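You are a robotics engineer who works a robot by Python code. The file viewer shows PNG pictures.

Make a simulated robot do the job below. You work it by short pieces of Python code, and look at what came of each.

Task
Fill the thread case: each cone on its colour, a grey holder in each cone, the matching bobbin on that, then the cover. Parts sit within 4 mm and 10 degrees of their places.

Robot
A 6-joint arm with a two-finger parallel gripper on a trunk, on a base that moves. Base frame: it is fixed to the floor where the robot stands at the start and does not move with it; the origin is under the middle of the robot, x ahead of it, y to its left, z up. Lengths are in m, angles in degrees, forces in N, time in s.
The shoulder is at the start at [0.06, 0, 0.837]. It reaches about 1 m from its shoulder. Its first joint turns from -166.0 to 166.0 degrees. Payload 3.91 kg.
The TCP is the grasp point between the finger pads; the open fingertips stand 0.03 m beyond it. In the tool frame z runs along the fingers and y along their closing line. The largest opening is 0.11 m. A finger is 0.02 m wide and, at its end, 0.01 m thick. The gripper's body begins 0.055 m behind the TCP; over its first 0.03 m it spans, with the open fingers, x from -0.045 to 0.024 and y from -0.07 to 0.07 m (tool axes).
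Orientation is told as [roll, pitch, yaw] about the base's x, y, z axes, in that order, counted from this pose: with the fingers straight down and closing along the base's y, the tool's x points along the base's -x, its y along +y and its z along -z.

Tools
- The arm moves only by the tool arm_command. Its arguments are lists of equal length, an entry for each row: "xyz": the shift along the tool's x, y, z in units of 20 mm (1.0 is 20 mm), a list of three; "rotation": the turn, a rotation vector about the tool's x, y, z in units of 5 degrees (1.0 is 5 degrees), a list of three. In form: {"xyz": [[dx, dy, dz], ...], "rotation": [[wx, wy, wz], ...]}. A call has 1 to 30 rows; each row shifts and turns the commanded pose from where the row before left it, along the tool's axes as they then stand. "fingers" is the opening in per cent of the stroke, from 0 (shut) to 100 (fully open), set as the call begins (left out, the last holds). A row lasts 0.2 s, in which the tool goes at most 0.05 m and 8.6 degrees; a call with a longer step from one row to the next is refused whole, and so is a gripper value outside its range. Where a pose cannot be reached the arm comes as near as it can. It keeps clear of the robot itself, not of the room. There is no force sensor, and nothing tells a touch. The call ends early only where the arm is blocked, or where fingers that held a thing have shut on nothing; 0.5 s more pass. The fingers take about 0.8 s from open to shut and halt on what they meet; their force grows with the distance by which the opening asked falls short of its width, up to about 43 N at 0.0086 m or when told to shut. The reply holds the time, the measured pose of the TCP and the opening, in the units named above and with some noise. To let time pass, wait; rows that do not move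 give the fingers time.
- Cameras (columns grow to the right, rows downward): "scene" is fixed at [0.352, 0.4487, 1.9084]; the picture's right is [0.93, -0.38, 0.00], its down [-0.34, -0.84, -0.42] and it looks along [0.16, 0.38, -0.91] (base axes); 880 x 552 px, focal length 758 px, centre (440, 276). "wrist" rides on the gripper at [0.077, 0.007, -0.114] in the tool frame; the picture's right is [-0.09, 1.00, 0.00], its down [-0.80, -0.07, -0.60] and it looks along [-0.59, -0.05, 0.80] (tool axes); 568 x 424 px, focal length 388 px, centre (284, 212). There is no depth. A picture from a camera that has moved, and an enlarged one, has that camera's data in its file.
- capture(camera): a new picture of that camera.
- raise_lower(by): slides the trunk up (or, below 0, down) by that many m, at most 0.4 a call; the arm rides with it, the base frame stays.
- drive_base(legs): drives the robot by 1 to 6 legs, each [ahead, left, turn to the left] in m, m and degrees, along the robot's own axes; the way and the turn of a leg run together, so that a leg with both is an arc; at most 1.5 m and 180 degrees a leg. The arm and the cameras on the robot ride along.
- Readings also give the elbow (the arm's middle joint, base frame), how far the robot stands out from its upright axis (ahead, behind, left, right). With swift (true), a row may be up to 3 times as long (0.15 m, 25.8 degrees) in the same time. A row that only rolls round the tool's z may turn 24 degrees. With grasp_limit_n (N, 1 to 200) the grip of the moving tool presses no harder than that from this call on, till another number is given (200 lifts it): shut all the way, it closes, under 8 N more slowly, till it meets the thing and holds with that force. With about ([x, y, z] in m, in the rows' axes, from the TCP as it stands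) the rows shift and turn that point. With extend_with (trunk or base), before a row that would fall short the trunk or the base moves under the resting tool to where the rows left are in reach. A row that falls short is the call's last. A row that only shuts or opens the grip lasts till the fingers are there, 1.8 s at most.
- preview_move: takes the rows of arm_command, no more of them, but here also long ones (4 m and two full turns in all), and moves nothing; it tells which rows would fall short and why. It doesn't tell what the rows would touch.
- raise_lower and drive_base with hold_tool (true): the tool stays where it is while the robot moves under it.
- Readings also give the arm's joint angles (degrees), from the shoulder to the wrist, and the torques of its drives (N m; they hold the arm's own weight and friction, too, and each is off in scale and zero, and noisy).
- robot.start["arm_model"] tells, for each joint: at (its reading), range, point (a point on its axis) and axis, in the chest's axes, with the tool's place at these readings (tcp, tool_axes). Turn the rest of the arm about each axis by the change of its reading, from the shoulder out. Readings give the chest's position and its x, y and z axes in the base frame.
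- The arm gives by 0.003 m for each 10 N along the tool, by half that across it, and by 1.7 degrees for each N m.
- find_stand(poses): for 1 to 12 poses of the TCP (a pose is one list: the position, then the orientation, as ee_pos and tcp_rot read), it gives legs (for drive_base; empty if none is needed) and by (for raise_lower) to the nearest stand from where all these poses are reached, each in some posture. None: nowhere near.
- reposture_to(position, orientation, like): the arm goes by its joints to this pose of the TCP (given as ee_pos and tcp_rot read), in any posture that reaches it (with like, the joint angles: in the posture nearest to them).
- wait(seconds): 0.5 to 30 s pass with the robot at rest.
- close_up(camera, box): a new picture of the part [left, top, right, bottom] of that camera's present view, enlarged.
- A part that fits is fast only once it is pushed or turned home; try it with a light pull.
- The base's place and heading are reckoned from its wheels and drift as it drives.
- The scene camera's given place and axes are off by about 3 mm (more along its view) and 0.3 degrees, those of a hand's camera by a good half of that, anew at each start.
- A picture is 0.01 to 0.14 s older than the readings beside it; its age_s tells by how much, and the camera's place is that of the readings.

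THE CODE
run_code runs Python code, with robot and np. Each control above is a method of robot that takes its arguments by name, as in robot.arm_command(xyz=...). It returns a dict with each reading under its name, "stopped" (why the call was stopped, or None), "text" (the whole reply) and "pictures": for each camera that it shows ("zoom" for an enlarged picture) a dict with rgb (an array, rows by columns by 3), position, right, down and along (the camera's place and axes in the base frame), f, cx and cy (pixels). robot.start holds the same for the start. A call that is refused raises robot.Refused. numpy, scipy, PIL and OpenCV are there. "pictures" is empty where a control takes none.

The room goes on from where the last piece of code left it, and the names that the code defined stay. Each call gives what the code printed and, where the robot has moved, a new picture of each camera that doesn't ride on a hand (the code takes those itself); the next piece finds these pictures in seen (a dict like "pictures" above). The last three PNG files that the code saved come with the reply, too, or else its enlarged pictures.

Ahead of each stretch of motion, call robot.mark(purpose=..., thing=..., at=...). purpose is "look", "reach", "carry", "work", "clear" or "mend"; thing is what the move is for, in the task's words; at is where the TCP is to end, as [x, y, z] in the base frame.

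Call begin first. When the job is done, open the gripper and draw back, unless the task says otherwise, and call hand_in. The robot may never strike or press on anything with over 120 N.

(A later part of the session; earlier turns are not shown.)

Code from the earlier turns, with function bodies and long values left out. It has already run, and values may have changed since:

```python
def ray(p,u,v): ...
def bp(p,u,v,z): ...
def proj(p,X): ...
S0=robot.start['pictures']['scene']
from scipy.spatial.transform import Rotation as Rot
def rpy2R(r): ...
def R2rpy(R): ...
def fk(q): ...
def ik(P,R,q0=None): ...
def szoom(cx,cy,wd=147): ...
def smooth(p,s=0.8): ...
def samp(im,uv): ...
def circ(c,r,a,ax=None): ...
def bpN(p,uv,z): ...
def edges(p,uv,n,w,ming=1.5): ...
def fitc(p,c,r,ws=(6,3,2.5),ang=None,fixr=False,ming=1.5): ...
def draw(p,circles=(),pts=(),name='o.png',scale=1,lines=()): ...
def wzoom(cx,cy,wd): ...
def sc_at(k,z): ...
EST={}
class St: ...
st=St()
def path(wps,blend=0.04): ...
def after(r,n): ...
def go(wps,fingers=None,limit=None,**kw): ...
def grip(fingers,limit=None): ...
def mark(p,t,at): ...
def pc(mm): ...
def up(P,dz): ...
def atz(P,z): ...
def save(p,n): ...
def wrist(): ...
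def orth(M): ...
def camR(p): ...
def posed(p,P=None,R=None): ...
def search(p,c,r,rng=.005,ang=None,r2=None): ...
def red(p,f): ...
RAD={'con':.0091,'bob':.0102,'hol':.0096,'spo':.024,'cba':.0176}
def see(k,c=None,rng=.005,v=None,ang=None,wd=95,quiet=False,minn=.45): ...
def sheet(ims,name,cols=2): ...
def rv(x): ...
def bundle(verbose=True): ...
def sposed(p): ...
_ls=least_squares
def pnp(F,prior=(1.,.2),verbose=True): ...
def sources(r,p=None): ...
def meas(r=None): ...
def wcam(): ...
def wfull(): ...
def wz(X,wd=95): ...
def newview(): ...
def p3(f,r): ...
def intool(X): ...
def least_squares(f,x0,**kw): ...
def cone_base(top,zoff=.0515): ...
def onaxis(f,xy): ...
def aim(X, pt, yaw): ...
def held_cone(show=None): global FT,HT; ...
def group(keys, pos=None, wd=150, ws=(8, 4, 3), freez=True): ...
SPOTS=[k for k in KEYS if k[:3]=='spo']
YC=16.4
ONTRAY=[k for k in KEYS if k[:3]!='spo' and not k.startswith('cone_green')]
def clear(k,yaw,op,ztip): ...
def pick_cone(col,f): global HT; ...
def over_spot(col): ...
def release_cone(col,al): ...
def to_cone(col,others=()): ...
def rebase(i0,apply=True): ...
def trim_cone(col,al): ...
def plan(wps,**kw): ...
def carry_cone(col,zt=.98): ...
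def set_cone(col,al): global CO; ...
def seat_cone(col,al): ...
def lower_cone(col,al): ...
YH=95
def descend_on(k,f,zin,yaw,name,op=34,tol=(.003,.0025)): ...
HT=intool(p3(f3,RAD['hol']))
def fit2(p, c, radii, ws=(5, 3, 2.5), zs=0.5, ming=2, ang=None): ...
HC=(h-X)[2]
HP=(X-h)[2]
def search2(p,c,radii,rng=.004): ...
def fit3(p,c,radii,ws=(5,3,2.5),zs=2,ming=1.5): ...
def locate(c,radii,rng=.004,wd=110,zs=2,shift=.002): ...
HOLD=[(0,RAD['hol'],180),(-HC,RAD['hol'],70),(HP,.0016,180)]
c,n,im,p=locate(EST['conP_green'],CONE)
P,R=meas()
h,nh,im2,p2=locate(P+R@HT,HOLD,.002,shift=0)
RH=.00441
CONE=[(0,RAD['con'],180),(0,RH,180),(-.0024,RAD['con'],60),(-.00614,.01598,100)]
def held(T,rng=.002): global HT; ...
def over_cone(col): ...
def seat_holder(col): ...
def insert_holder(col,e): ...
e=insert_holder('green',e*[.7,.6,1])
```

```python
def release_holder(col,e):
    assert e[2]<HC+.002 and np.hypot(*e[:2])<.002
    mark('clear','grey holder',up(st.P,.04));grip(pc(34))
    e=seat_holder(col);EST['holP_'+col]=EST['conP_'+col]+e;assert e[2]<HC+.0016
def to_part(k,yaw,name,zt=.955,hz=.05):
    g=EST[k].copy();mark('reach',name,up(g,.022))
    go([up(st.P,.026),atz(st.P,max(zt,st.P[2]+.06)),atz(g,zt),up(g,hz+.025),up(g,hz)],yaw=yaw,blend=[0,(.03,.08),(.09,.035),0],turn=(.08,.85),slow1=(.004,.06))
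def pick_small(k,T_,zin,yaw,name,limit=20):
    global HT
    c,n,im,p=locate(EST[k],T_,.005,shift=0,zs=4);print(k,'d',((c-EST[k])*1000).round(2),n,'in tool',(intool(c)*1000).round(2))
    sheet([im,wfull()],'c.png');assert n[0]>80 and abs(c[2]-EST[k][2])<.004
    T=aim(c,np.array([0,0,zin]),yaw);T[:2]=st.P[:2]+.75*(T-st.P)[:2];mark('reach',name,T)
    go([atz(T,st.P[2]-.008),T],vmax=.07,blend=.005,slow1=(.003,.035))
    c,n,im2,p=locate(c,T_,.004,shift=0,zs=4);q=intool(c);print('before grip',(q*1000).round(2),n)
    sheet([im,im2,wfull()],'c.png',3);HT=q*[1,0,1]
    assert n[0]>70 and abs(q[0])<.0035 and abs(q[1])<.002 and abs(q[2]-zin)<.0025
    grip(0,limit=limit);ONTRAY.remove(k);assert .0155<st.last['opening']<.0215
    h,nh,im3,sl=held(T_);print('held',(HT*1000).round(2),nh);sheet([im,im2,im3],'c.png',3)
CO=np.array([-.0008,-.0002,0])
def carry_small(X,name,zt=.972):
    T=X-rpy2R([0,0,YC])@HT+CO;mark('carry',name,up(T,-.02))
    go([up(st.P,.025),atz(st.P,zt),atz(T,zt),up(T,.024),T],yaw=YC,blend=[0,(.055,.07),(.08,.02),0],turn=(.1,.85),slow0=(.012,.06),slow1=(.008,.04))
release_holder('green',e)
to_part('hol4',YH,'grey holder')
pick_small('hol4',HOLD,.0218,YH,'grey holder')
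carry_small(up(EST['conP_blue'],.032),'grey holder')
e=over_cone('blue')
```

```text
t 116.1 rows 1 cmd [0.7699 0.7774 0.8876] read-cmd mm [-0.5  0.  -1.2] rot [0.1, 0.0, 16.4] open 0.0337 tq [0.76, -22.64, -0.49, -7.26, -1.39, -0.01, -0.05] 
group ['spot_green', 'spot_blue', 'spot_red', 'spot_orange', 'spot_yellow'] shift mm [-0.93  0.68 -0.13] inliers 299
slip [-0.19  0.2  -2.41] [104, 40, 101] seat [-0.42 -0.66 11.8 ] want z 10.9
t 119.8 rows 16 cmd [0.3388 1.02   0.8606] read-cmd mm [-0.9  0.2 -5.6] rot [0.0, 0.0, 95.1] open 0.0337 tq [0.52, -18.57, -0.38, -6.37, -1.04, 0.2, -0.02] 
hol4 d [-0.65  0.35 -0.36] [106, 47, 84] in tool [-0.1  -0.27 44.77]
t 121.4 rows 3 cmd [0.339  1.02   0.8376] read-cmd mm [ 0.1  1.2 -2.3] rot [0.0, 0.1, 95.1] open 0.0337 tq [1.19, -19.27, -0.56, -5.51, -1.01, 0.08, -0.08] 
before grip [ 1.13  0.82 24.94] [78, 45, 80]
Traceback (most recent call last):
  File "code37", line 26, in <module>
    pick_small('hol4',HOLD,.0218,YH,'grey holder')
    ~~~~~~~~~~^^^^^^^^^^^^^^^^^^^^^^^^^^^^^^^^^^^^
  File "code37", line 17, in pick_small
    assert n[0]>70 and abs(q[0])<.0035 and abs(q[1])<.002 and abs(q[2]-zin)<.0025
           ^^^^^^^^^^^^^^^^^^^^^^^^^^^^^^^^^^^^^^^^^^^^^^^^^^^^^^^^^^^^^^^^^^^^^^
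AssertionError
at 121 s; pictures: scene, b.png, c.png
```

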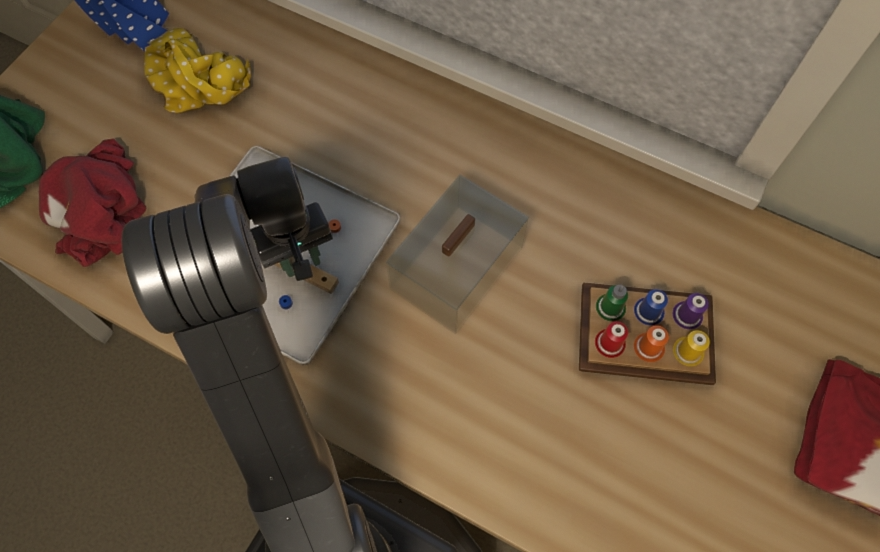

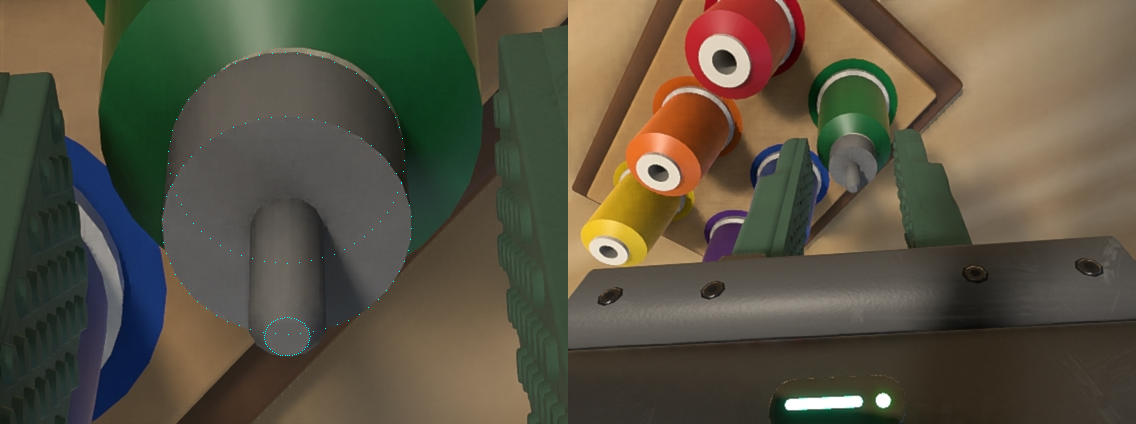

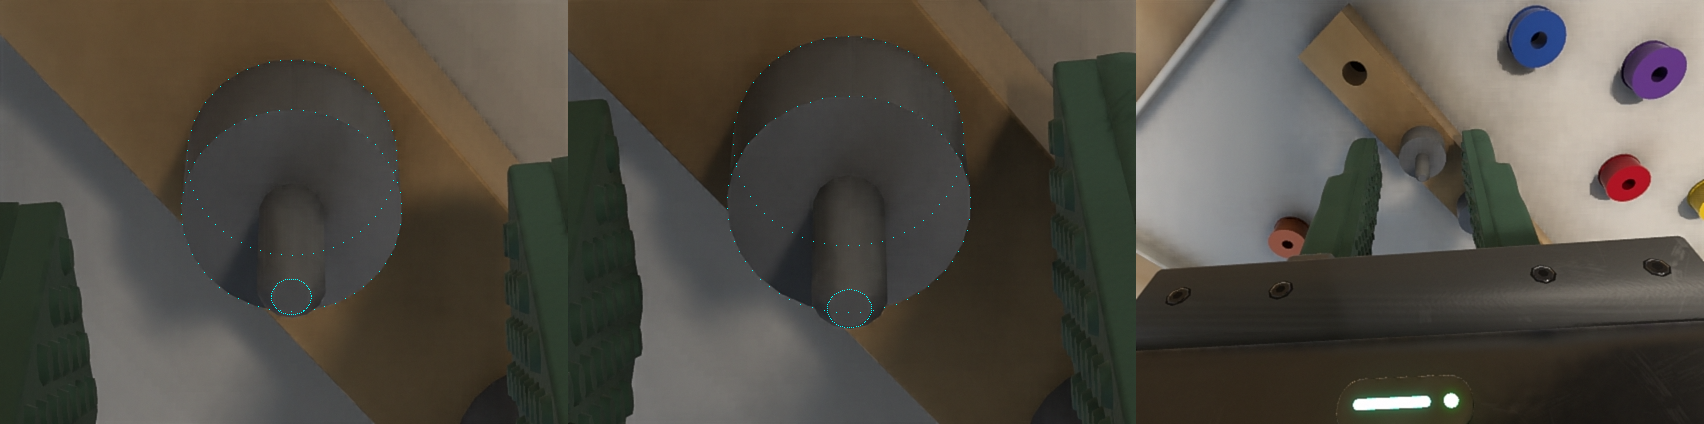

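```python
def close_on(k,T_,limit=20):
    grip(0,limit=limit);ONTRAY.remove(k);assert .0155<st.last['opening']<.0215
    h,nh,im3,sl=held(T_,.003);print('held',(HT*1000).round(2),nh);return im3
def pick_small(k,T_,zin,yaw,name,limit=20):
    global HT
    c,n,im,p=locate(EST[k],T_,.005,shift=0,zs=4);print(k,'d',((c-EST[k])*1000).round(2),n,'in tool',(intool(c)*1000).round(2))
    sheet([im,wfull()],'c.png');assert n[0]>70 and abs(c[2]-EST[k][2])<.004
    T=aim(c,np.array([0,0,zin]),yaw);T[:2]=st.P[:2]+.65*(T-st.P)[:2];T[2]=EST[k][2]+zin+.0006;mark('reach',name,T)
    go([atz(T,st.P[2]-.008),T],vmax=.055,blend=.005,slow1=(.004,.025))
    c,n,im2,p=locate(c,T_,.004,shift=0,zs=4);q=intool(c);print('before grip',(q*1000).round(2),n)
    sheet([im,im2,wfull()],'c.png',3);HT=q*[1,0,1]
    assert n[0]>60 and abs(q[0])<.0035 and abs(q[1])<.002 and abs(q[2]-zin)<.0022
    sheet([im,im2,close_on(k,T_,limit)],'c.png',3)
def to_part(k,yaw,name,zt=.955,hz=.05):
    g=EST[k].copy();mark('reach',name,up(g,.022))
    go([up(st.P,.026),atz(st.P,max(zt,st.P[2]+.06)),atz(g,zt),up(g,hz+.025),up(g,hz)],yaw=yaw,blend=[0,(.03,.08),(.09,.035),0],turn=(.08,.85),slow1=(.008,.05))
go([st.P+st.R@np.array([.0006,.0005,.003])],vmax=.03);HT=np.array([.0005,0,.022])
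close_on('hol4',HOLD)
carry_small(up(EST['conP_blue'],.032),'grey holder')
e=over_cone('blue')
```

```text
t 121.9 rows 1 cmd [0.3386 1.0194 0.8346] read-cmd mm [ 1.2  1.4 -0.1] rot [0.0, 0.0, 95.1] open 0.0337 tq [0.52, -18.94, -0.32, -5.56, -1.04, 0.0, -0.02] 
t 123.4 rows 1 cmd [0.3386 1.0194 0.8346] read-cmd mm [ 0.8  1.6 -0.4] rot [0.0, 0.0, 95.1] open 0.0176 tq [1.65, -18.19, -0.14, -5.4, -1.04, 0.54, -0.09] 
held [ 0.88  0.04 19.3 ] [52, 5, 64]
t 127.8 rows 20 cmd [0.8234 0.7489 0.9062] read-cmd mm [ 2.2  1.1 -2.7] rot [-0.1, 0.0, 16.2] open 0.0176 tq [-0.01, -22.92, -0.33, -6.72, -0.96, 0.07, -0.03] 
held [ 0.97 -0.   19.16] [50, 4, 55] cone d [-1.18  0.49 -0.8 ] [77, 82, 39, 66] holder-cone [ 2.59  0.27 30.17]
Traceback (most recent call last):
  File "code38", line 21, in <module>
    e=over_cone('blue')
  File "code35", line 13, in over_cone
    assert n[0]>40 and n[1]>20 and n[3]>30 and nh[0]>45 and nh[1]>20
           ^^^^^^^^^^^^^^^^^^^^^^^^^^^^^^^^^^^^^^^^^^^^^^^^^^^^^^^^^
AssertionError
at 128 s; pictures: scene, a.png
```

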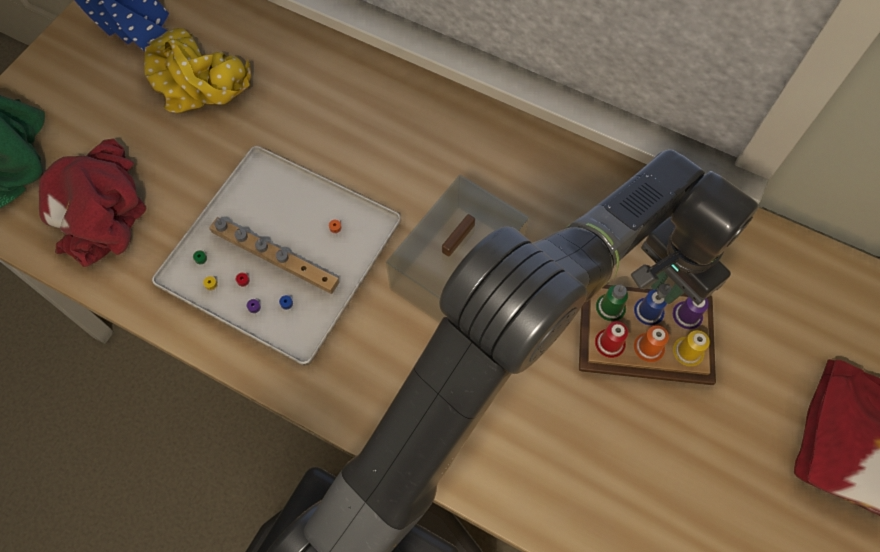

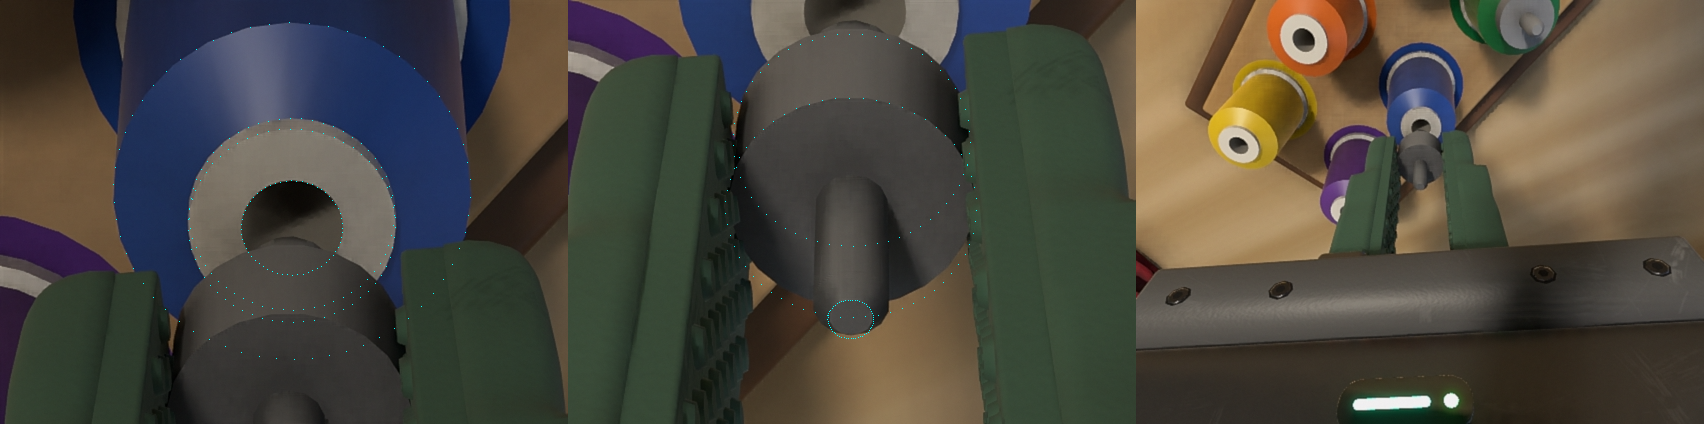

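```python
def rays(p,uv):
    M=np.linalg.inv(np.array([p['right'],p['down'],p['along']]))
    return np.c_[(uv[:,0]-p['cx'])/p['f'],(uv[:,1]-p['cy'])/p['f'],np.ones(len(uv))]@M.T
def axis_of(t):
    a=np.array([np.tan(np.radians(t[0])),np.tan(np.radians(t[1])),1.]);return a/np.linalg.norm(a)
def fit5(p,c,radii,t0=(0,0),ws=(8,5,3,2.5),ming=1.2,ts=6,zs=5):
    a0=np.arctan2(*(p['position']-c)[[1,0]]);x=np.r_[0,0,0,t0].astype(float);o=p['position']
    for w in ws:
        Ds=[];ax=axis_of(x[3:])
        for dz,r,half in radii:
            a=a0+np.radians(np.arange(-half,half,3.));cc=c+x[:3]/1000+ax*dz
            uv=proj(p,circ(cc,r,a,ax));t=proj(p,circ(cc,r,a+1e-3,ax))-uv;n=np.c_[t[:,1],-t[:,0]];n/=np.linalg.norm(n,axis=1)[:,None]
            E,ok=edges(p,uv,n,w,ming);Ds.append(rays(p,E[ok]))
        def parts(x):
            ax=axis_of(x[3:]);out=[]
            for (dz,r,_),D in zip(radii,Ds):
                cc=c+x[:3]/1000+ax*dz;X=o+D*(((cc-o)@ax)/(D@ax))[:,None];out.append((np.linalg.norm(X-cc,axis=1)-r)*1.5e4)
            return out
        x=_ls(lambda x:np.r_[np.concatenate(parts(x)),np.full(10,x[2]/zs*.3),np.full(10,x[3]/ts*.3),np.full(10,x[4]/ts*.3)],x,loss='cauchy',f_scale=.7).x
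    pe=parts(x)
    return c+x[:3]/1000,axis_of(x[3:]),[int((np.abs(e)<1.2).sum()) for e in pe],sum(np.exp(-e**2/(2*.7**2)).sum() for e in pe)
def locate5(c,radii,pitches=(0,-4,4,-8,8),dzs=(0,),rng=.003,wd=100):
    R=meas()[1];p=wz(c+R[:,0]*.001,wd);best=None
    for dz in dzs:
        c1=search2(p,up(c,dz),radii[:1]+radii[2:3] if False else radii,rng)
        for t in pitches:
            for sh in ((0,) if t==0 else (0,-t*.00015)):
                r=fit5(p,c1+R[:,0]*sh,radii,t0=R[:2,0]*t)
                if best is None or r[3]>best[3]: best=r
    c,ax,n,sc=best
    return c,ax,n,draw(p,circles=[(c+ax*dz,r,ax) for dz,r,_ in radii],name=None),p
P,R=meas()
h,ax,nh,im,p=locate5(P+R@np.array([.0005,0,.022]),HOLD,dzs=(0,.002))
print(intool(h)*1000,'axis in tool deg',np.degrees(R.T@ax)[:2],nh)
ims=[im]+[draw(p,circles=[(h-ax*(HC+L-.002),.004,ax),(h-ax*(HC+L),.0028,ax)],name=None) for L in (.013,.015)]
sheet(ims,'a.png',3)
q=wz(h-ax*.022,45);save(q,'c.png')
def scene_tray(show='b.png',update=False):
    ims=[];out={}
    for k in ONTRAY:
        Z=sposed(szoom(*proj(sposed(S0),EST[k]),147));T_=HOLD if k[:3]=='hol' else [(0,RAD['bob'],180),(0,.00305,180)]
        c,n=fit3(Z,search2(Z,EST[k],T_,.004),T_,ws=(3,2),zs=.01);out[k]=c
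        print(k,'moved',((c-EST[k])*1000).round(2),n)
        uv=proj(Z,c).astype(int);ims.append(draw(Z,circles=[(up(c,dz),r) for dz,r,_ in T_],name=None)[176:376,340:540])
        if update: EST[k]=c
    if show: sheet(ims,show,5)
    return out
scene_tray();
```

```text
[-0.8337 -0.143  23.3016] axis in tool deg [-2.93   -0.3446] [81, 43, 97]
bob_orange moved [ 0.51 -0.47  0.  ] [96, 120]
bob_red moved [ 0.51 -0.49 -0.  ] [61, 114]
bob_purple moved [ 0.51 -0.51 -0.  ] [95, 108]
bob_blue moved [ 0.52 -0.53 -0.  ] [97, 120]
bob_green moved [ 0.53 -0.51 -0.  ] [60, 120]
bob_yellow moved [ 0.52 -0.49  0.  ] [75, 120]
hol0 moved [ 0.56 -0.55  0.  ] [90, 43, 41]
hol1 moved [ 0.51 -0.53  0.  ] [97, 44, 17]
hol2 moved [ 0.54 -0.49  0.  ] [96, 47, 42]
hol3 moved [ 0.54 -0.48  0.  ] [102, 45, 39]
at 128 s; pictures: a.png, c.png, b.png
```

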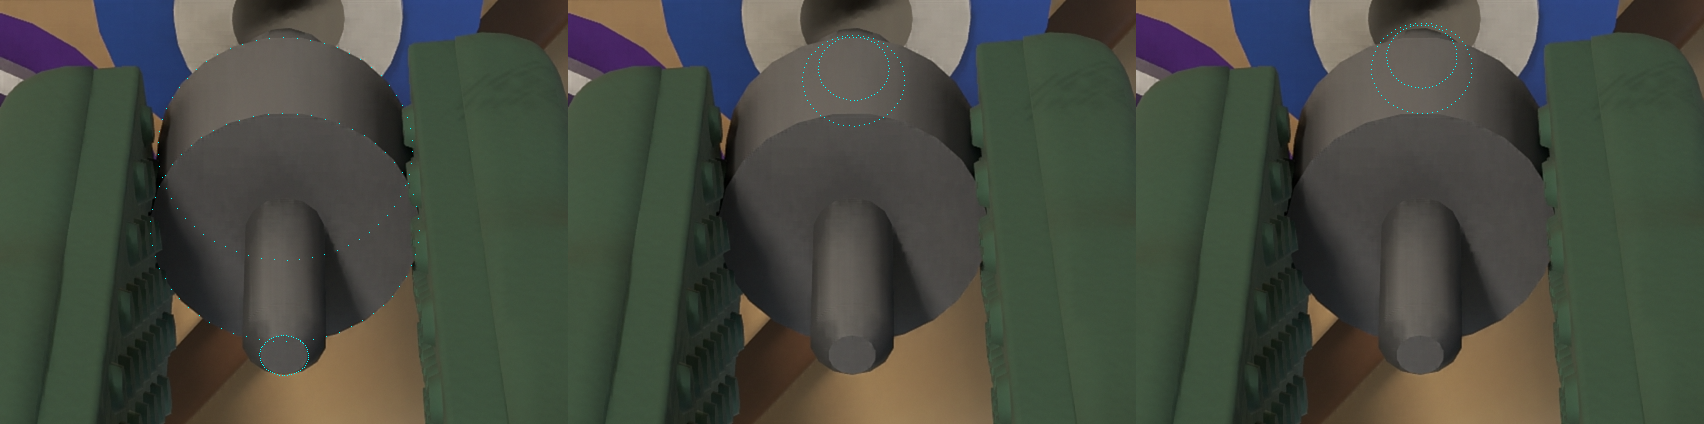

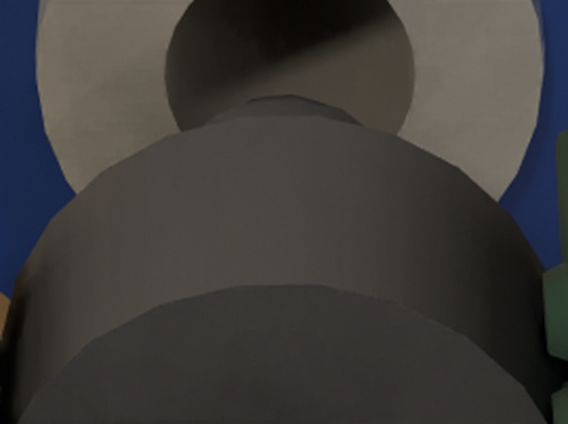

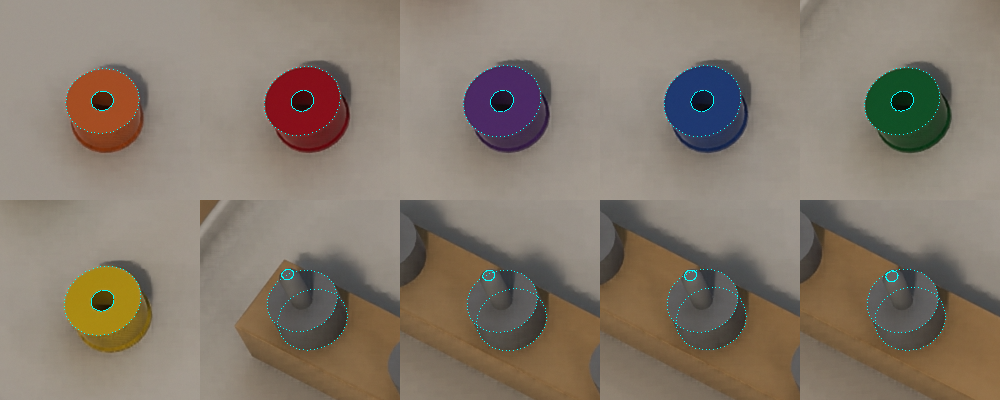

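```python
for k in ONTRAY: EST[k]=EST[k]+[.00052,-.0005,0]
HT=intool(h);AX=meas()[1].T@ax;STEM=.014
def held(T,rng=.002):
    global HT,AX
    P,R=meas();h,ax,nh,im,p=locate5(P+R@HT,T,rng=rng,pitches=(0,3,-3,6,-6));sl=intool(h)-HT;HT=intool(h);AX=R.T@ax
    print('  tilt in tool',np.degrees(AX[:2]).round(1),'world',np.degrees(ax[:2]).round(1))
    return h,nh,im,sl
def upright(yaw):
    R=rpy2R([0,0,yaw]);a=R@AX;w=np.cross(a,[0,0,1.])
    return R if np.degrees(np.linalg.norm(w))<.9 else Rot.from_rotvec(w).as_matrix()@R
def over_cone(col):
    k='conP_'+col;h,nh,im2,sl=held(HOLD)
    c,n,im,p=locate(EST[k]+[-.001,0,0],CONE);e=h-c
    e[:2]-=(meas()[1]@AX)[:2]*(HC+STEM*.8)
    print('held',(HT*1000).round(2),nh,'cone d',((c-EST[k])*1000).round(2),n,'stem-cone',(e*1000).round(2))
    sheet([im,im2,wfull()],'a.png',3)
    assert n[0]>40 and n[1]>20 and n[3]>30 and nh[0]>55 and nh[1]>20
    return e
def trim(e,hgt,lever):
    Rt=upright(YC);pt=HT-AX*lever;dd=(Rt-st.R)@pt
    go([st.P-[.85*e[0],.85*e[1],max(e[2]-hgt,.0005)]-dd],vmax=.02,Rt=Rt)
def carry_small(X,name,zt=.972):
    Rt=upright(YC);T=X-Rt@HT+CO;mark('carry',name,up(T,-.02))
    go([up(st.P,.025),atz(st.P,zt),atz(T,zt),up(T,.024),T],Rt=Rt,blend=[0,(.055,.07),(.08,.02),0],turn=(.1,.85),slow0=(.012,.06),slow1=(.008,.04))
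e=over_cone('blue')
trim(e,.028,HC+STEM*.8)
e=over_cone('blue')
if np.hypot(*e[:2])<.0013: e=insert_holder('blue',e*[.75,.75,1])
```

```text
tilt in tool [-2.9 -0.4] world [2.8 0.5]
held [-0.83 -0.15 23.28] [83, 44, 99] cone d [-1.18  0.5  -0.81] [74, 82, 39, 66] stem-cone [ 3.28  0.45 26.06]
t 129.3 rows 2 cmd [0.8184 0.7482 0.9057] read-cmd mm [ 1.4  2.  -1.3] rot [-0.5, -2.8, 16.2] open 0.0176 tq [0.7, -23.72, -0.2, -7.95, -1.45, -0.07, -0.02] 
  tilt in tool [-2.9 -0.3] world [0.1 0.1]
held [-0.81 -0.13 23.26] [83, 43, 100] cone d [-1.35  0.95 -0.09] [67, 55, 39, 62] stem-cone [-0.24  0.48 26.33]
t 130.6 rows 4 cmd [0.8185 0.748  0.8891] read-cmd mm [ 1.1  1.8 -0.1] rot [-0.4, -2.8, 16.2] open 0.0176 tq [1.16, -23.97, -0.28, -7.38, -1.35, -0.09, -0.07] 
  tilt in tool [-2.8 -0.4] world [0.1 0. ]
group ['spot_green', 'spot_blue', 'spot_purple', 'spot_orange', 'spot_yellow'] shift mm [-1.19  1.37 -0.74] inliers 265
slip [-0.01  0.    0.03] [87, 36, 100] seat [-0.57 -0.27 11.55] want z 10.9
at 131 s; pictures: scene, a.png, b.png
```

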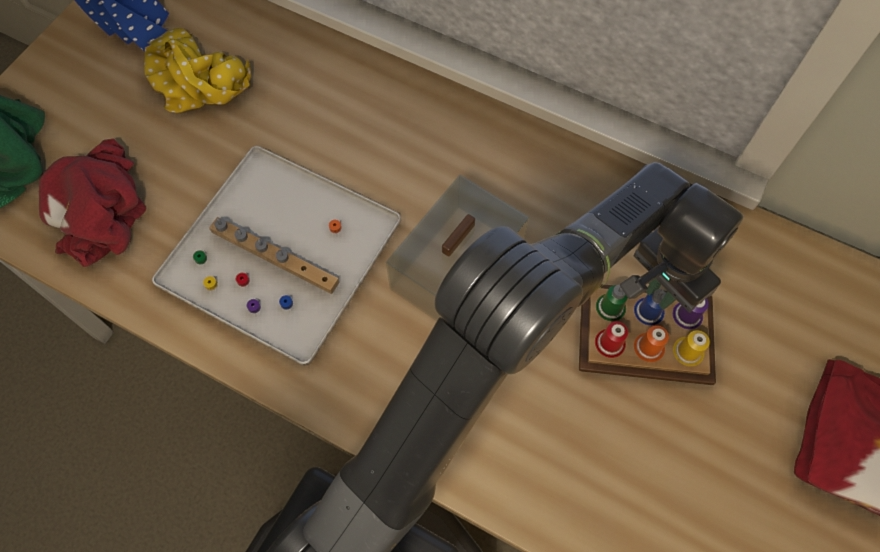

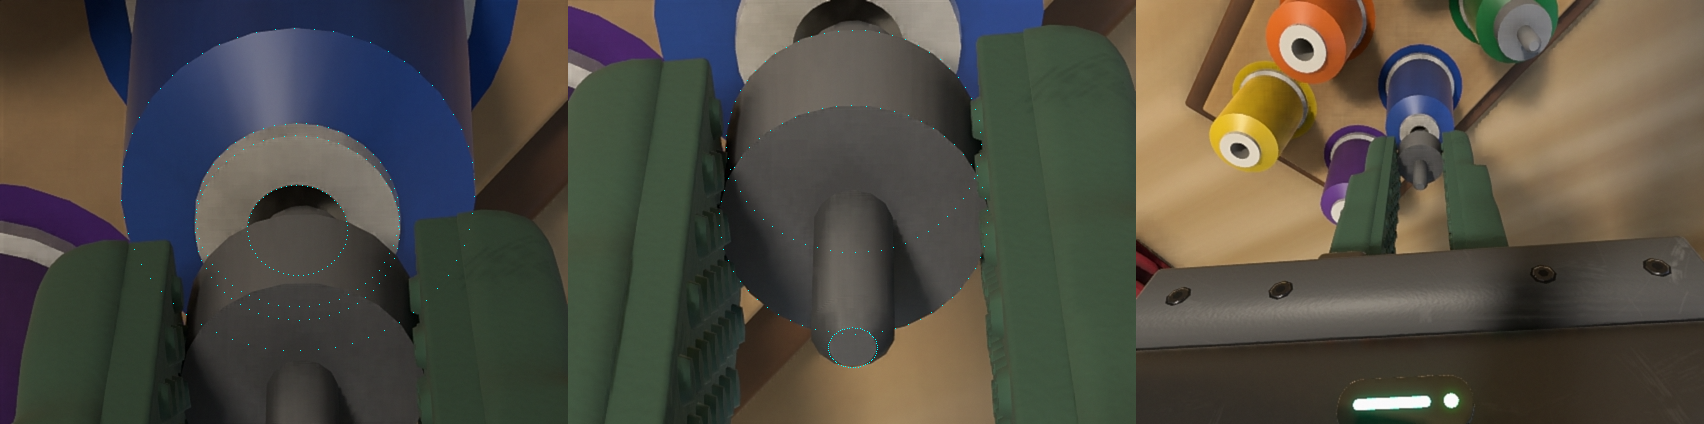

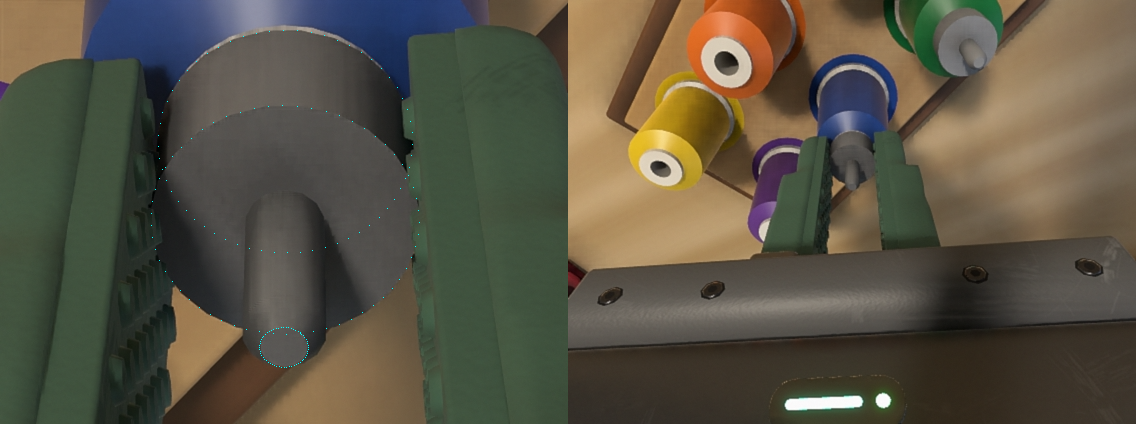

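```python
def recentre(n=3,g=.8):
    d=np.mean([np.array(r['ee_pos'])-P for P,R,r in st.log[-n:]],0);d[2]=0
    w=np.mean([Rot.from_matrix(meas(r)[1]@R.T).as_rotvec() for P,R,r in st.log[-7:]],0)
    st.P=st.P+g*d;st.R=Rot.from_rotvec(w*.6).as_matrix()@st.R;print('recentre',(d*1000).round(1),np.degrees(w).round(2))
CO=np.array([-.0012,.0002,0])
def do_holder(k,col):
    global AX
    to_part(k,YH,'grey holder')
    pick_small(k,HOLD,.0218,YH,'grey holder')
    carry_small(up(EST['conP_'+col],.033),'grey holder')
    e=over_cone(col)
    if np.hypot(*e[:2])>.0014 or np.degrees(np.hypot(*(meas()[1]@AX)[:2]))>1.6:
        trim(e,.028,HC+STEM*.8);e=over_cone(col)
    assert np.hypot(*e[:2])<.0016 and e[2]>.0255
    return insert_holder(col,e*[.75,.75,1])
release_holder('blue',e);recentre()
e=do_holder('hol3','purple')
```

```text
t 131.1 rows 1 cmd [0.8185 0.748  0.8891] read-cmd mm [ 1.4  0.6 -0. ] rot [0.0, -2.8, 16.3] open 0.0339 tq [0.8, -23.08, -0.28, -7.82, -1.34, 0.16, -0.01] 
  tilt in tool [-3.1 -0.1] world [ 0.3 -0.1]
group ['spot_green', 'spot_blue', 'spot_purple', 'spot_orange', 'spot_yellow'] shift mm [-0.52  1.1  -0.92] inliers 277
slip [-1.23  0.98  0.21] [100, 44, 95] seat [-0.01  0.28 11.69] want z 10.9
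recentre [1.3 1.5 0. ] [ 0.01  0.05 -0.05]
t 136.1 rows 19 cmd [0.3135 1.0502 0.8605] read-cmd mm [-0.5  0.4 -0.9] rot [0.0, 0.2, 95.0] open 0.0339 tq [1.49, -20.18, -0.41, -6.12, -1.17, 0.19, -0.06] 
hol3 d [-0.24  0.07 -0.02] [94, 47, 62] in tool [ 0.33 -0.21 49.06]
t 137.2 rows 4 cmd [0.3137 1.05   0.8329] read-cmd mm [-1.  -3.6 -1.6] rot [0.0, 0.3, 95.0] open 0.0339 tq [1.39, -20.07, -0.24, -6.1, -0.99, 0.09, -0.07] 
before grip [-2.92 -0.18 21.65] [91, 46, 88]
t 139.2 rows 1 cmd [0.3137 1.05   0.8329] read-cmd mm [-1.5 -3.2 -1.7] rot [0.0, 0.2, 95.1] open 0.0178 tq [0.77, -19.3, -0.29, -5.61, -0.77, 0.25, -0.1] 
  tilt in tool [-0.4  0.2] world [-0.3  0.5]
held [-2.58 -0.09 21.62] [95, 45, 100]
t 144.8 rows 22 cmd [0.8733 0.7205 0.9096] read-cmd mm [-2.4 -3.7 -0.2] rot [0.2, -0.1, 16.3] open 0.0178 tq [0.74, -25.84, -0.36, -7.96, -1.39, 0.01, -0.06] 
  tilt in tool [-0.4  0.2] world [0.3 0.1]
held [-2.58 -0.09 21.64] [87, 42, 95] cone d [-1.79 -0.77  0.55] [50, 57, 40, 54] stem-cone [-2.06 -2.6  32.21]
t 145.7 rows 2 cmd [0.8752 0.7227 0.9054] read-cmd mm [-1.7 -3.2 -1. ] rot [0.2, -0.1, 16.3] open 0.0178 tq [0.57, -25.65, -0.47, -8.35, -1.37, -0.06, -0.02] 
  tilt in tool [-0.4  0.2] world [0.3 0.1]
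held [-2.59 -0.09 21.65] [85, 45, 95] cone d [-1.85 -0.23 -0.49] [71, 65, 38, 57] stem-cone [ 0.6  -0.44 28.24]
t 146.7 rows 4 cmd [0.8747 0.723  0.8868] read-cmd mm [-1.  -0.1  1.7] rot [0.2, -0.1, 16.3] open 0.0178 tq [0.28, -26.05, -0.34, -8.38, -1.22, -0.13, -0.03] 
  tilt in tool [-0.4  0.2] world [0.3 0. ]
group ['spot_blue', 'spot_purple', 'spot_yellow'] shift mm [-1.63  1.86 -0.56] inliers 161
slip [ 0.05  0.   -0.09] [85, 43, 96] seat [ 0.67  0.89 12.49] want z 10.9
at 147 s; pictures: scene, c.png, a.png, b.png
```

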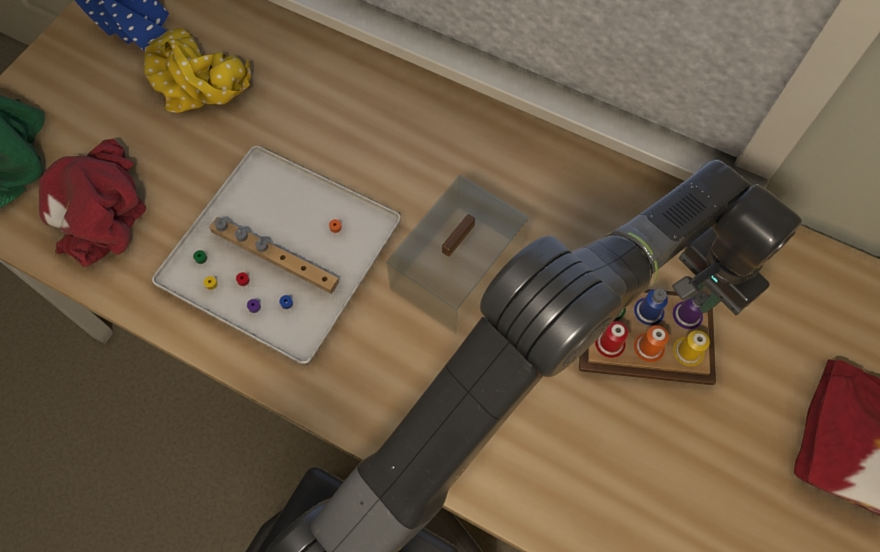

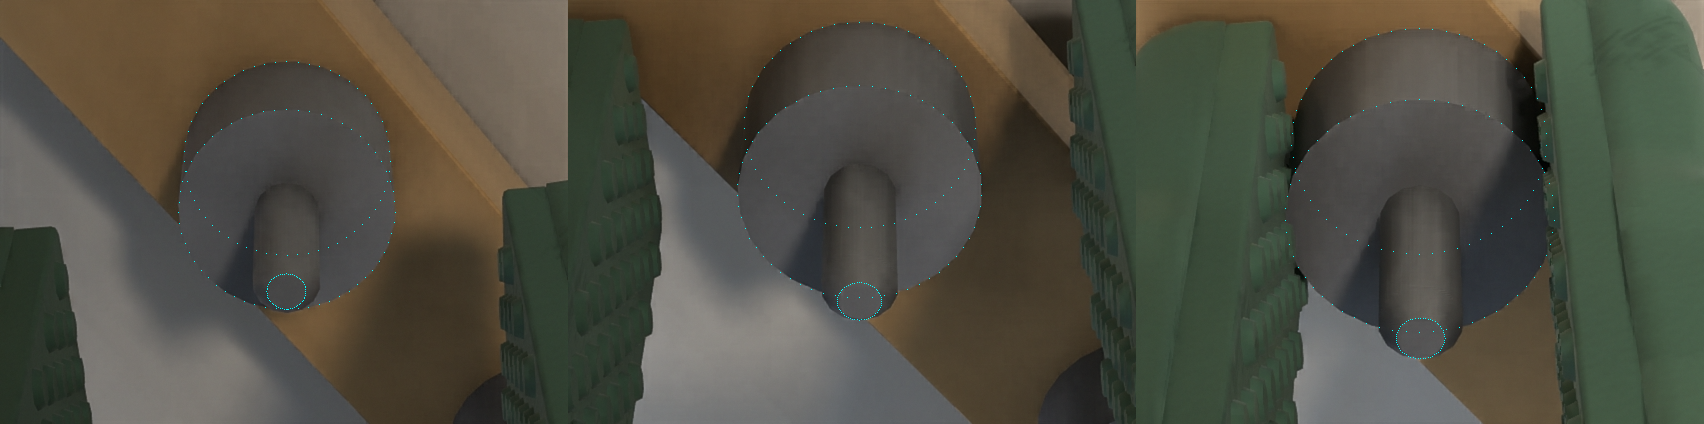

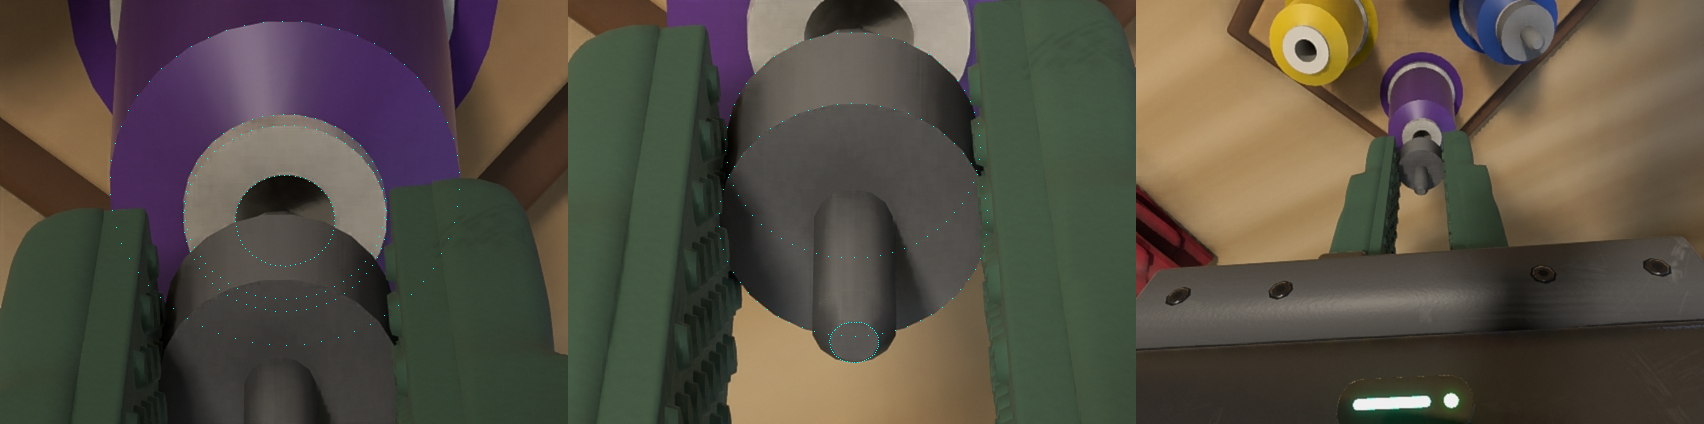

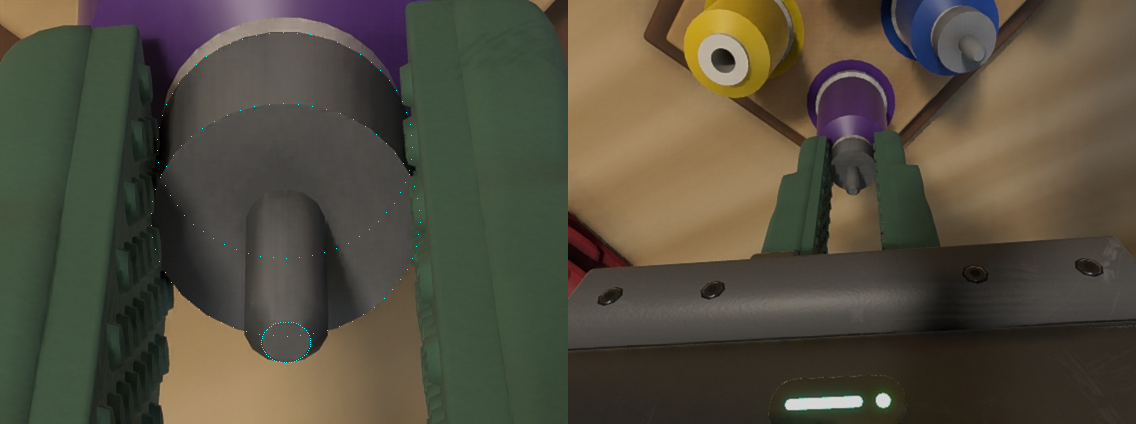

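```python
release_holder('purple',e);recentre(7,.6)
e=do_holder('hol2','yellow')
```

```text
t 147.5 rows 1 cmd [0.8747 0.723  0.8868] read-cmd mm [-0.  -1.5  0. ] rot [0.2, 0.0, 16.3] open 0.0337 tq [1.46, -26.09, -0.3, -7.91, -1.21, -0.03, -0.07] 
  tilt in tool [-0.2  0.2] world [ 0.2 -0. ]
group ['spot_blue', 'spot_purple', 'spot_yellow'] shift mm [-0.74  0.13 -0.61] inliers 155
slip [ 1.36 -0.96 -0.7 ] [103, 46, 86] seat [-0.27 -0.11 11.54] want z 10.9
recentre [-1.2 -2.1  0. ] [ 0.1   0.02 -0.02]
t 152.7 rows 21 cmd [0.2876 1.0809 0.8606] read-cmd mm [ 2.2 -1.  -2.9] rot [0.1, 0.3, 94.7] open 0.0337 tq [0.91, -21.08, -0.36, -6.64, -1.13, 0.01, -0.07] 
hol2 d [ 0.09 -0.11 -1.17] [106, 47, 65] in tool [-1.16  1.92 48.33]
t 154.0 rows 4 cmd [0.2864 1.0813 0.833 ] read-cmd mm [ 0.3 -0.4 -0.4] rot [0.1, 0.4, 94.7] open 0.0335 tq [0.09, -20.49, -0.55, -6.2, -0.98, -0.37, -0.03] 
before grip [-0.24 -0.37 21.33] [83, 46, 91]
t 155.8 rows 1 cmd [0.2864 1.0813 0.833 ] read-cmd mm [ 0.  -0.8 -0.4] rot [0.0, 0.0, 94.7] open 0.0178 tq [1.21, -20.13, -0.54, -5.4, -1.14, 0.27, -0.06] 
  tilt in tool [-0.2  0.2] world [-0.2  0.2]
held [-1.35 -0.09 21.59] [86, 44, 87]
t 161.4 rows 23 cmd [0.846  0.6675 0.9096] read-cmd mm [ 0.6 -0.9 -0.4] rot [-0.2, 0.2, 16.6] open 0.0178 tq [0.6, -24.36, -0.49, -7.5, -1.45, 0.02, -0.04] 
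  tilt in tool [-0.3  0.1] world [0.3 0.5]
held [-1.37 -0.09 21.62] [89, 43, 89] cone d [-0.96  0.19  0.04] [73, 75, 40, 61] stem-cone [ 0.35 -1.11 32.51]
t 162.6 rows 5 cmd [0.8457 0.6683 0.8868] read-cmd mm [ 0.1 -0.2  0.5] rot [-0.3, 0.2, 16.6] open 0.0178 tq [0.6, -21.29, -0.24, -6.34, -0.62, 0.09, -0.06] 
  tilt in tool [-0.3  0.1] world [0.3 0.5]
group ['spot_green', 'spot_blue', 'spot_purple', 'spot_orange', 'spot_yellow'] shift mm [-0.55  0.24 -1.04] inliers 277
slip [-0.   -0.   -0.02] [89, 43, 90] seat [-0.75  0.49 11.71] want z 10.9
at 163 s; pictures: scene, c.png, a.png, b.png
```

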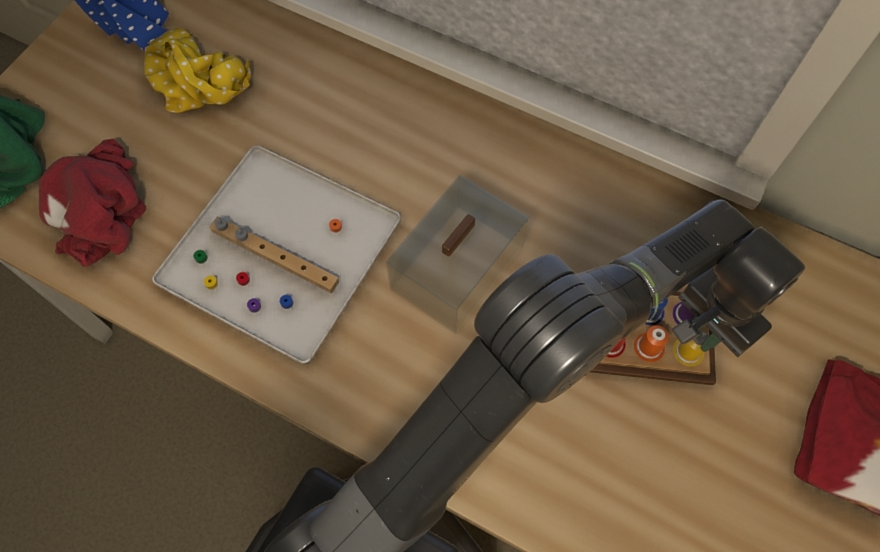

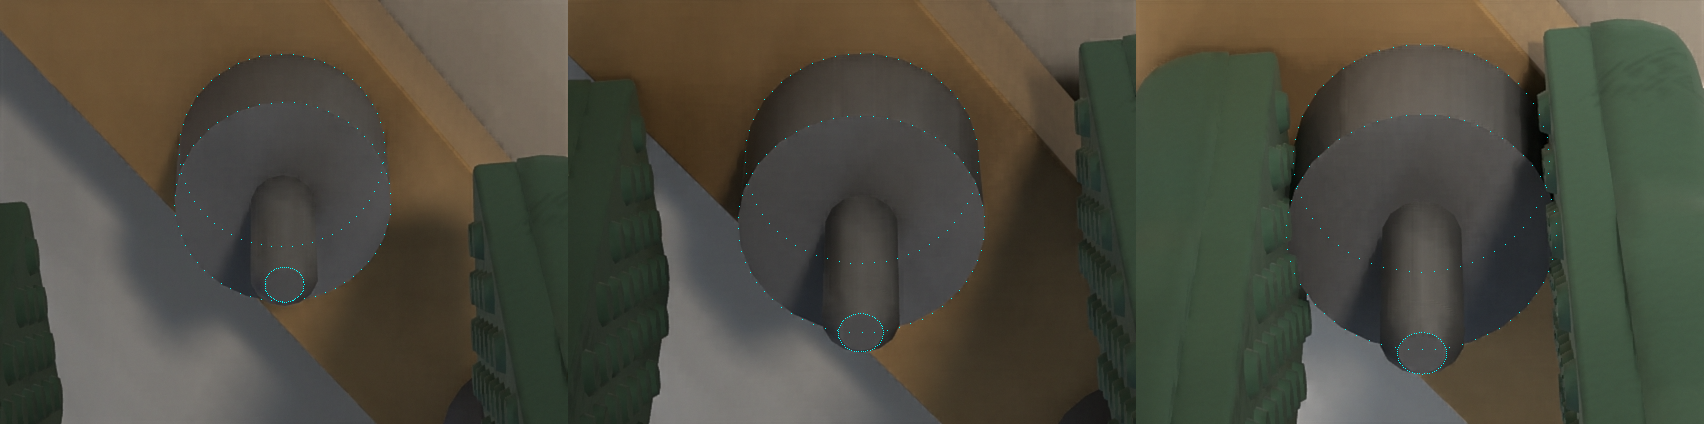

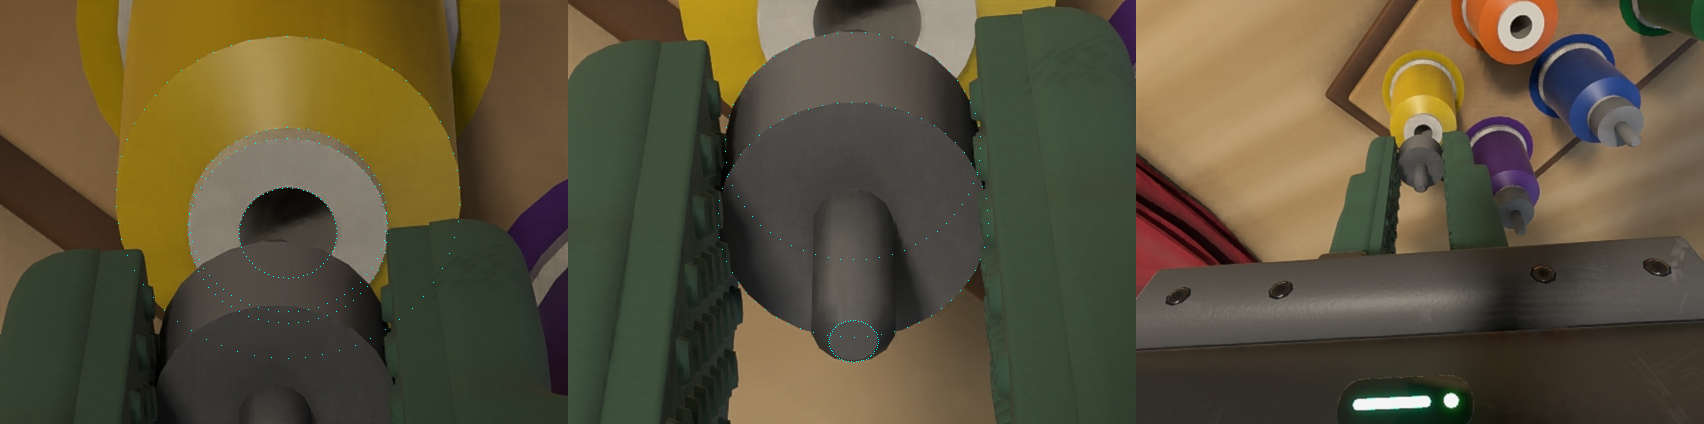

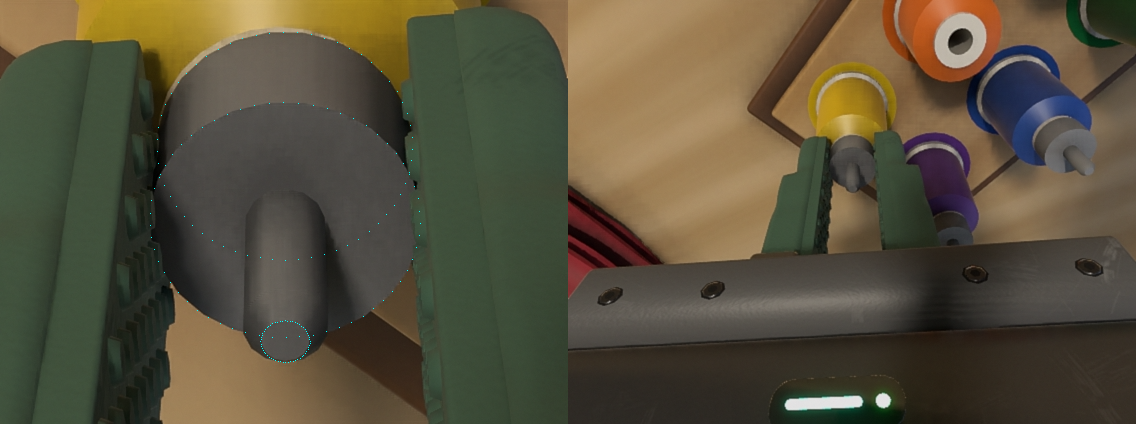

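```python
release_holder('yellow',e);recentre(7,.5)
scene_tray(show=None,update=True)
e=do_holder('hol1','orange')
```

```text
t 163.4 rows 1 cmd [0.8457 0.6683 0.8868] read-cmd mm [-1.7 -0.3 -1.7] rot [-0.2, 0.2, 16.6] open 0.0334 tq [0.87, -24.61, -0.3, -7.61, -1.33, 0.22, -0.07] 
  tilt in tool [-0.  -0.3] world [ 0.2 -0.1]
group ['spot_green', 'spot_blue', 'spot_purple', 'spot_orange', 'spot_yellow'] shift mm [-1.33  0.36 -0.65] inliers 288
slip [-1.51 -1.01 -2.23] [108, 47, 93] seat [-0.02 -0.22 11.35] want z 10.9
recentre [ 0.2 -0.7  0. ] [-0.13  0.04 -0.02]
bob_orange moved [1.   0.97 0.  ] [102, 120]
bob_red moved [ 0.97  1.19 -0.  ] [62, 114]
bob_purple moved [ 0.87  1.1  -0.  ] [95, 120]
bob_blue moved [ 0.89  1.03 -0.  ] [98, 118]
bob_green moved [ 1.02  1.09 -0.  ] [68, 120]
bob_yellow moved [0.97 1.16 0.  ] [97, 113]
hol0 moved [1.08 1.03 0.  ] [94, 44, 20]
hol1 moved [1.04 1.   0.  ] [95, 44, 30]
t 169.0 rows 22 cmd [0.2628 1.1124 0.8605] read-cmd mm [-0.7  0.5 -1.5] rot [-0.1, 0.0, 95.0] open 0.0334 tq [0.7, -22.65, -0.36, -6.8, -1.24, 0.21, 0.0] 
hol1 d [-1.38  0.07 -0.27] [98, 47, 80] in tool [ 0.36  0.67 48.76]
t 170.1 rows 4 cmd [0.2625 1.1121 0.8329] read-cmd mm [-0.5  0.3 -0.8] rot [-0.1, 0.0, 95.0] open 0.0334 tq [0.81, -23.24, -0.39, -6.25, -1.2, 0.03, -0.03] 
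before grip [ 0.12 -0.39 22.24] [89, 44, 87]
t 171.8 rows 1 cmd [0.2625 1.1121 0.8329] read-cmd mm [-0.3  0.5  0.4] rot [-0.1, 0.3, 95.0] open 0.0177 tq [0.41, -22.25, -0.51, -6.76, -1.31, 0.16, -0.05] 
  tilt in tool [-0.3 -0.2] world [0.1 0.5]
held [-0.15 -0.1  23.03] [92, 44, 81]
t 177.4 rows 22 cmd [0.7944 0.6967 0.9111] read-cmd mm [-0.9  0.5 -0.5] rot [0.1, -0.1, 16.7] open 0.0177 tq [0.67, -22.21, -0.52, -7.18, -1.31, 0.02, -0.03] 
  tilt in tool [-0.2 -0.2] world [ 0.1 -0.3]
held [-0.17 -0.11 23.07] [83, 42, 89] cone d [-2.06  0.39  0.83] [74, 69, 40, 63] stem-cone [-0.16  0.51 31.71]
t 178.7 rows 5 cmd [0.7945 0.6964 0.8891] read-cmd mm [-0.  -1.3 -0.2] rot [0.1, -0.1, 16.7] open 0.0177 tq [1.66, -20.23, -0.4, -6.82, -1.19, 0.08, -0.08] 
  tilt in tool [-0.2 -0.1] world [ 0.1 -0.3]
group ['spot_green', 'spot_blue', 'spot_purple', 'spot_red', 'spot_orange', 'spot_yellow'] shift mm [-0.59 -0.08 -0.74] inliers 338
slip [-0.04 -0.01  0.1 ] [84, 45, 94] seat [-0.52 -1.23 11.48] want z 10.9
at 179 s; pictures: scene, c.png, a.png, b.png
```

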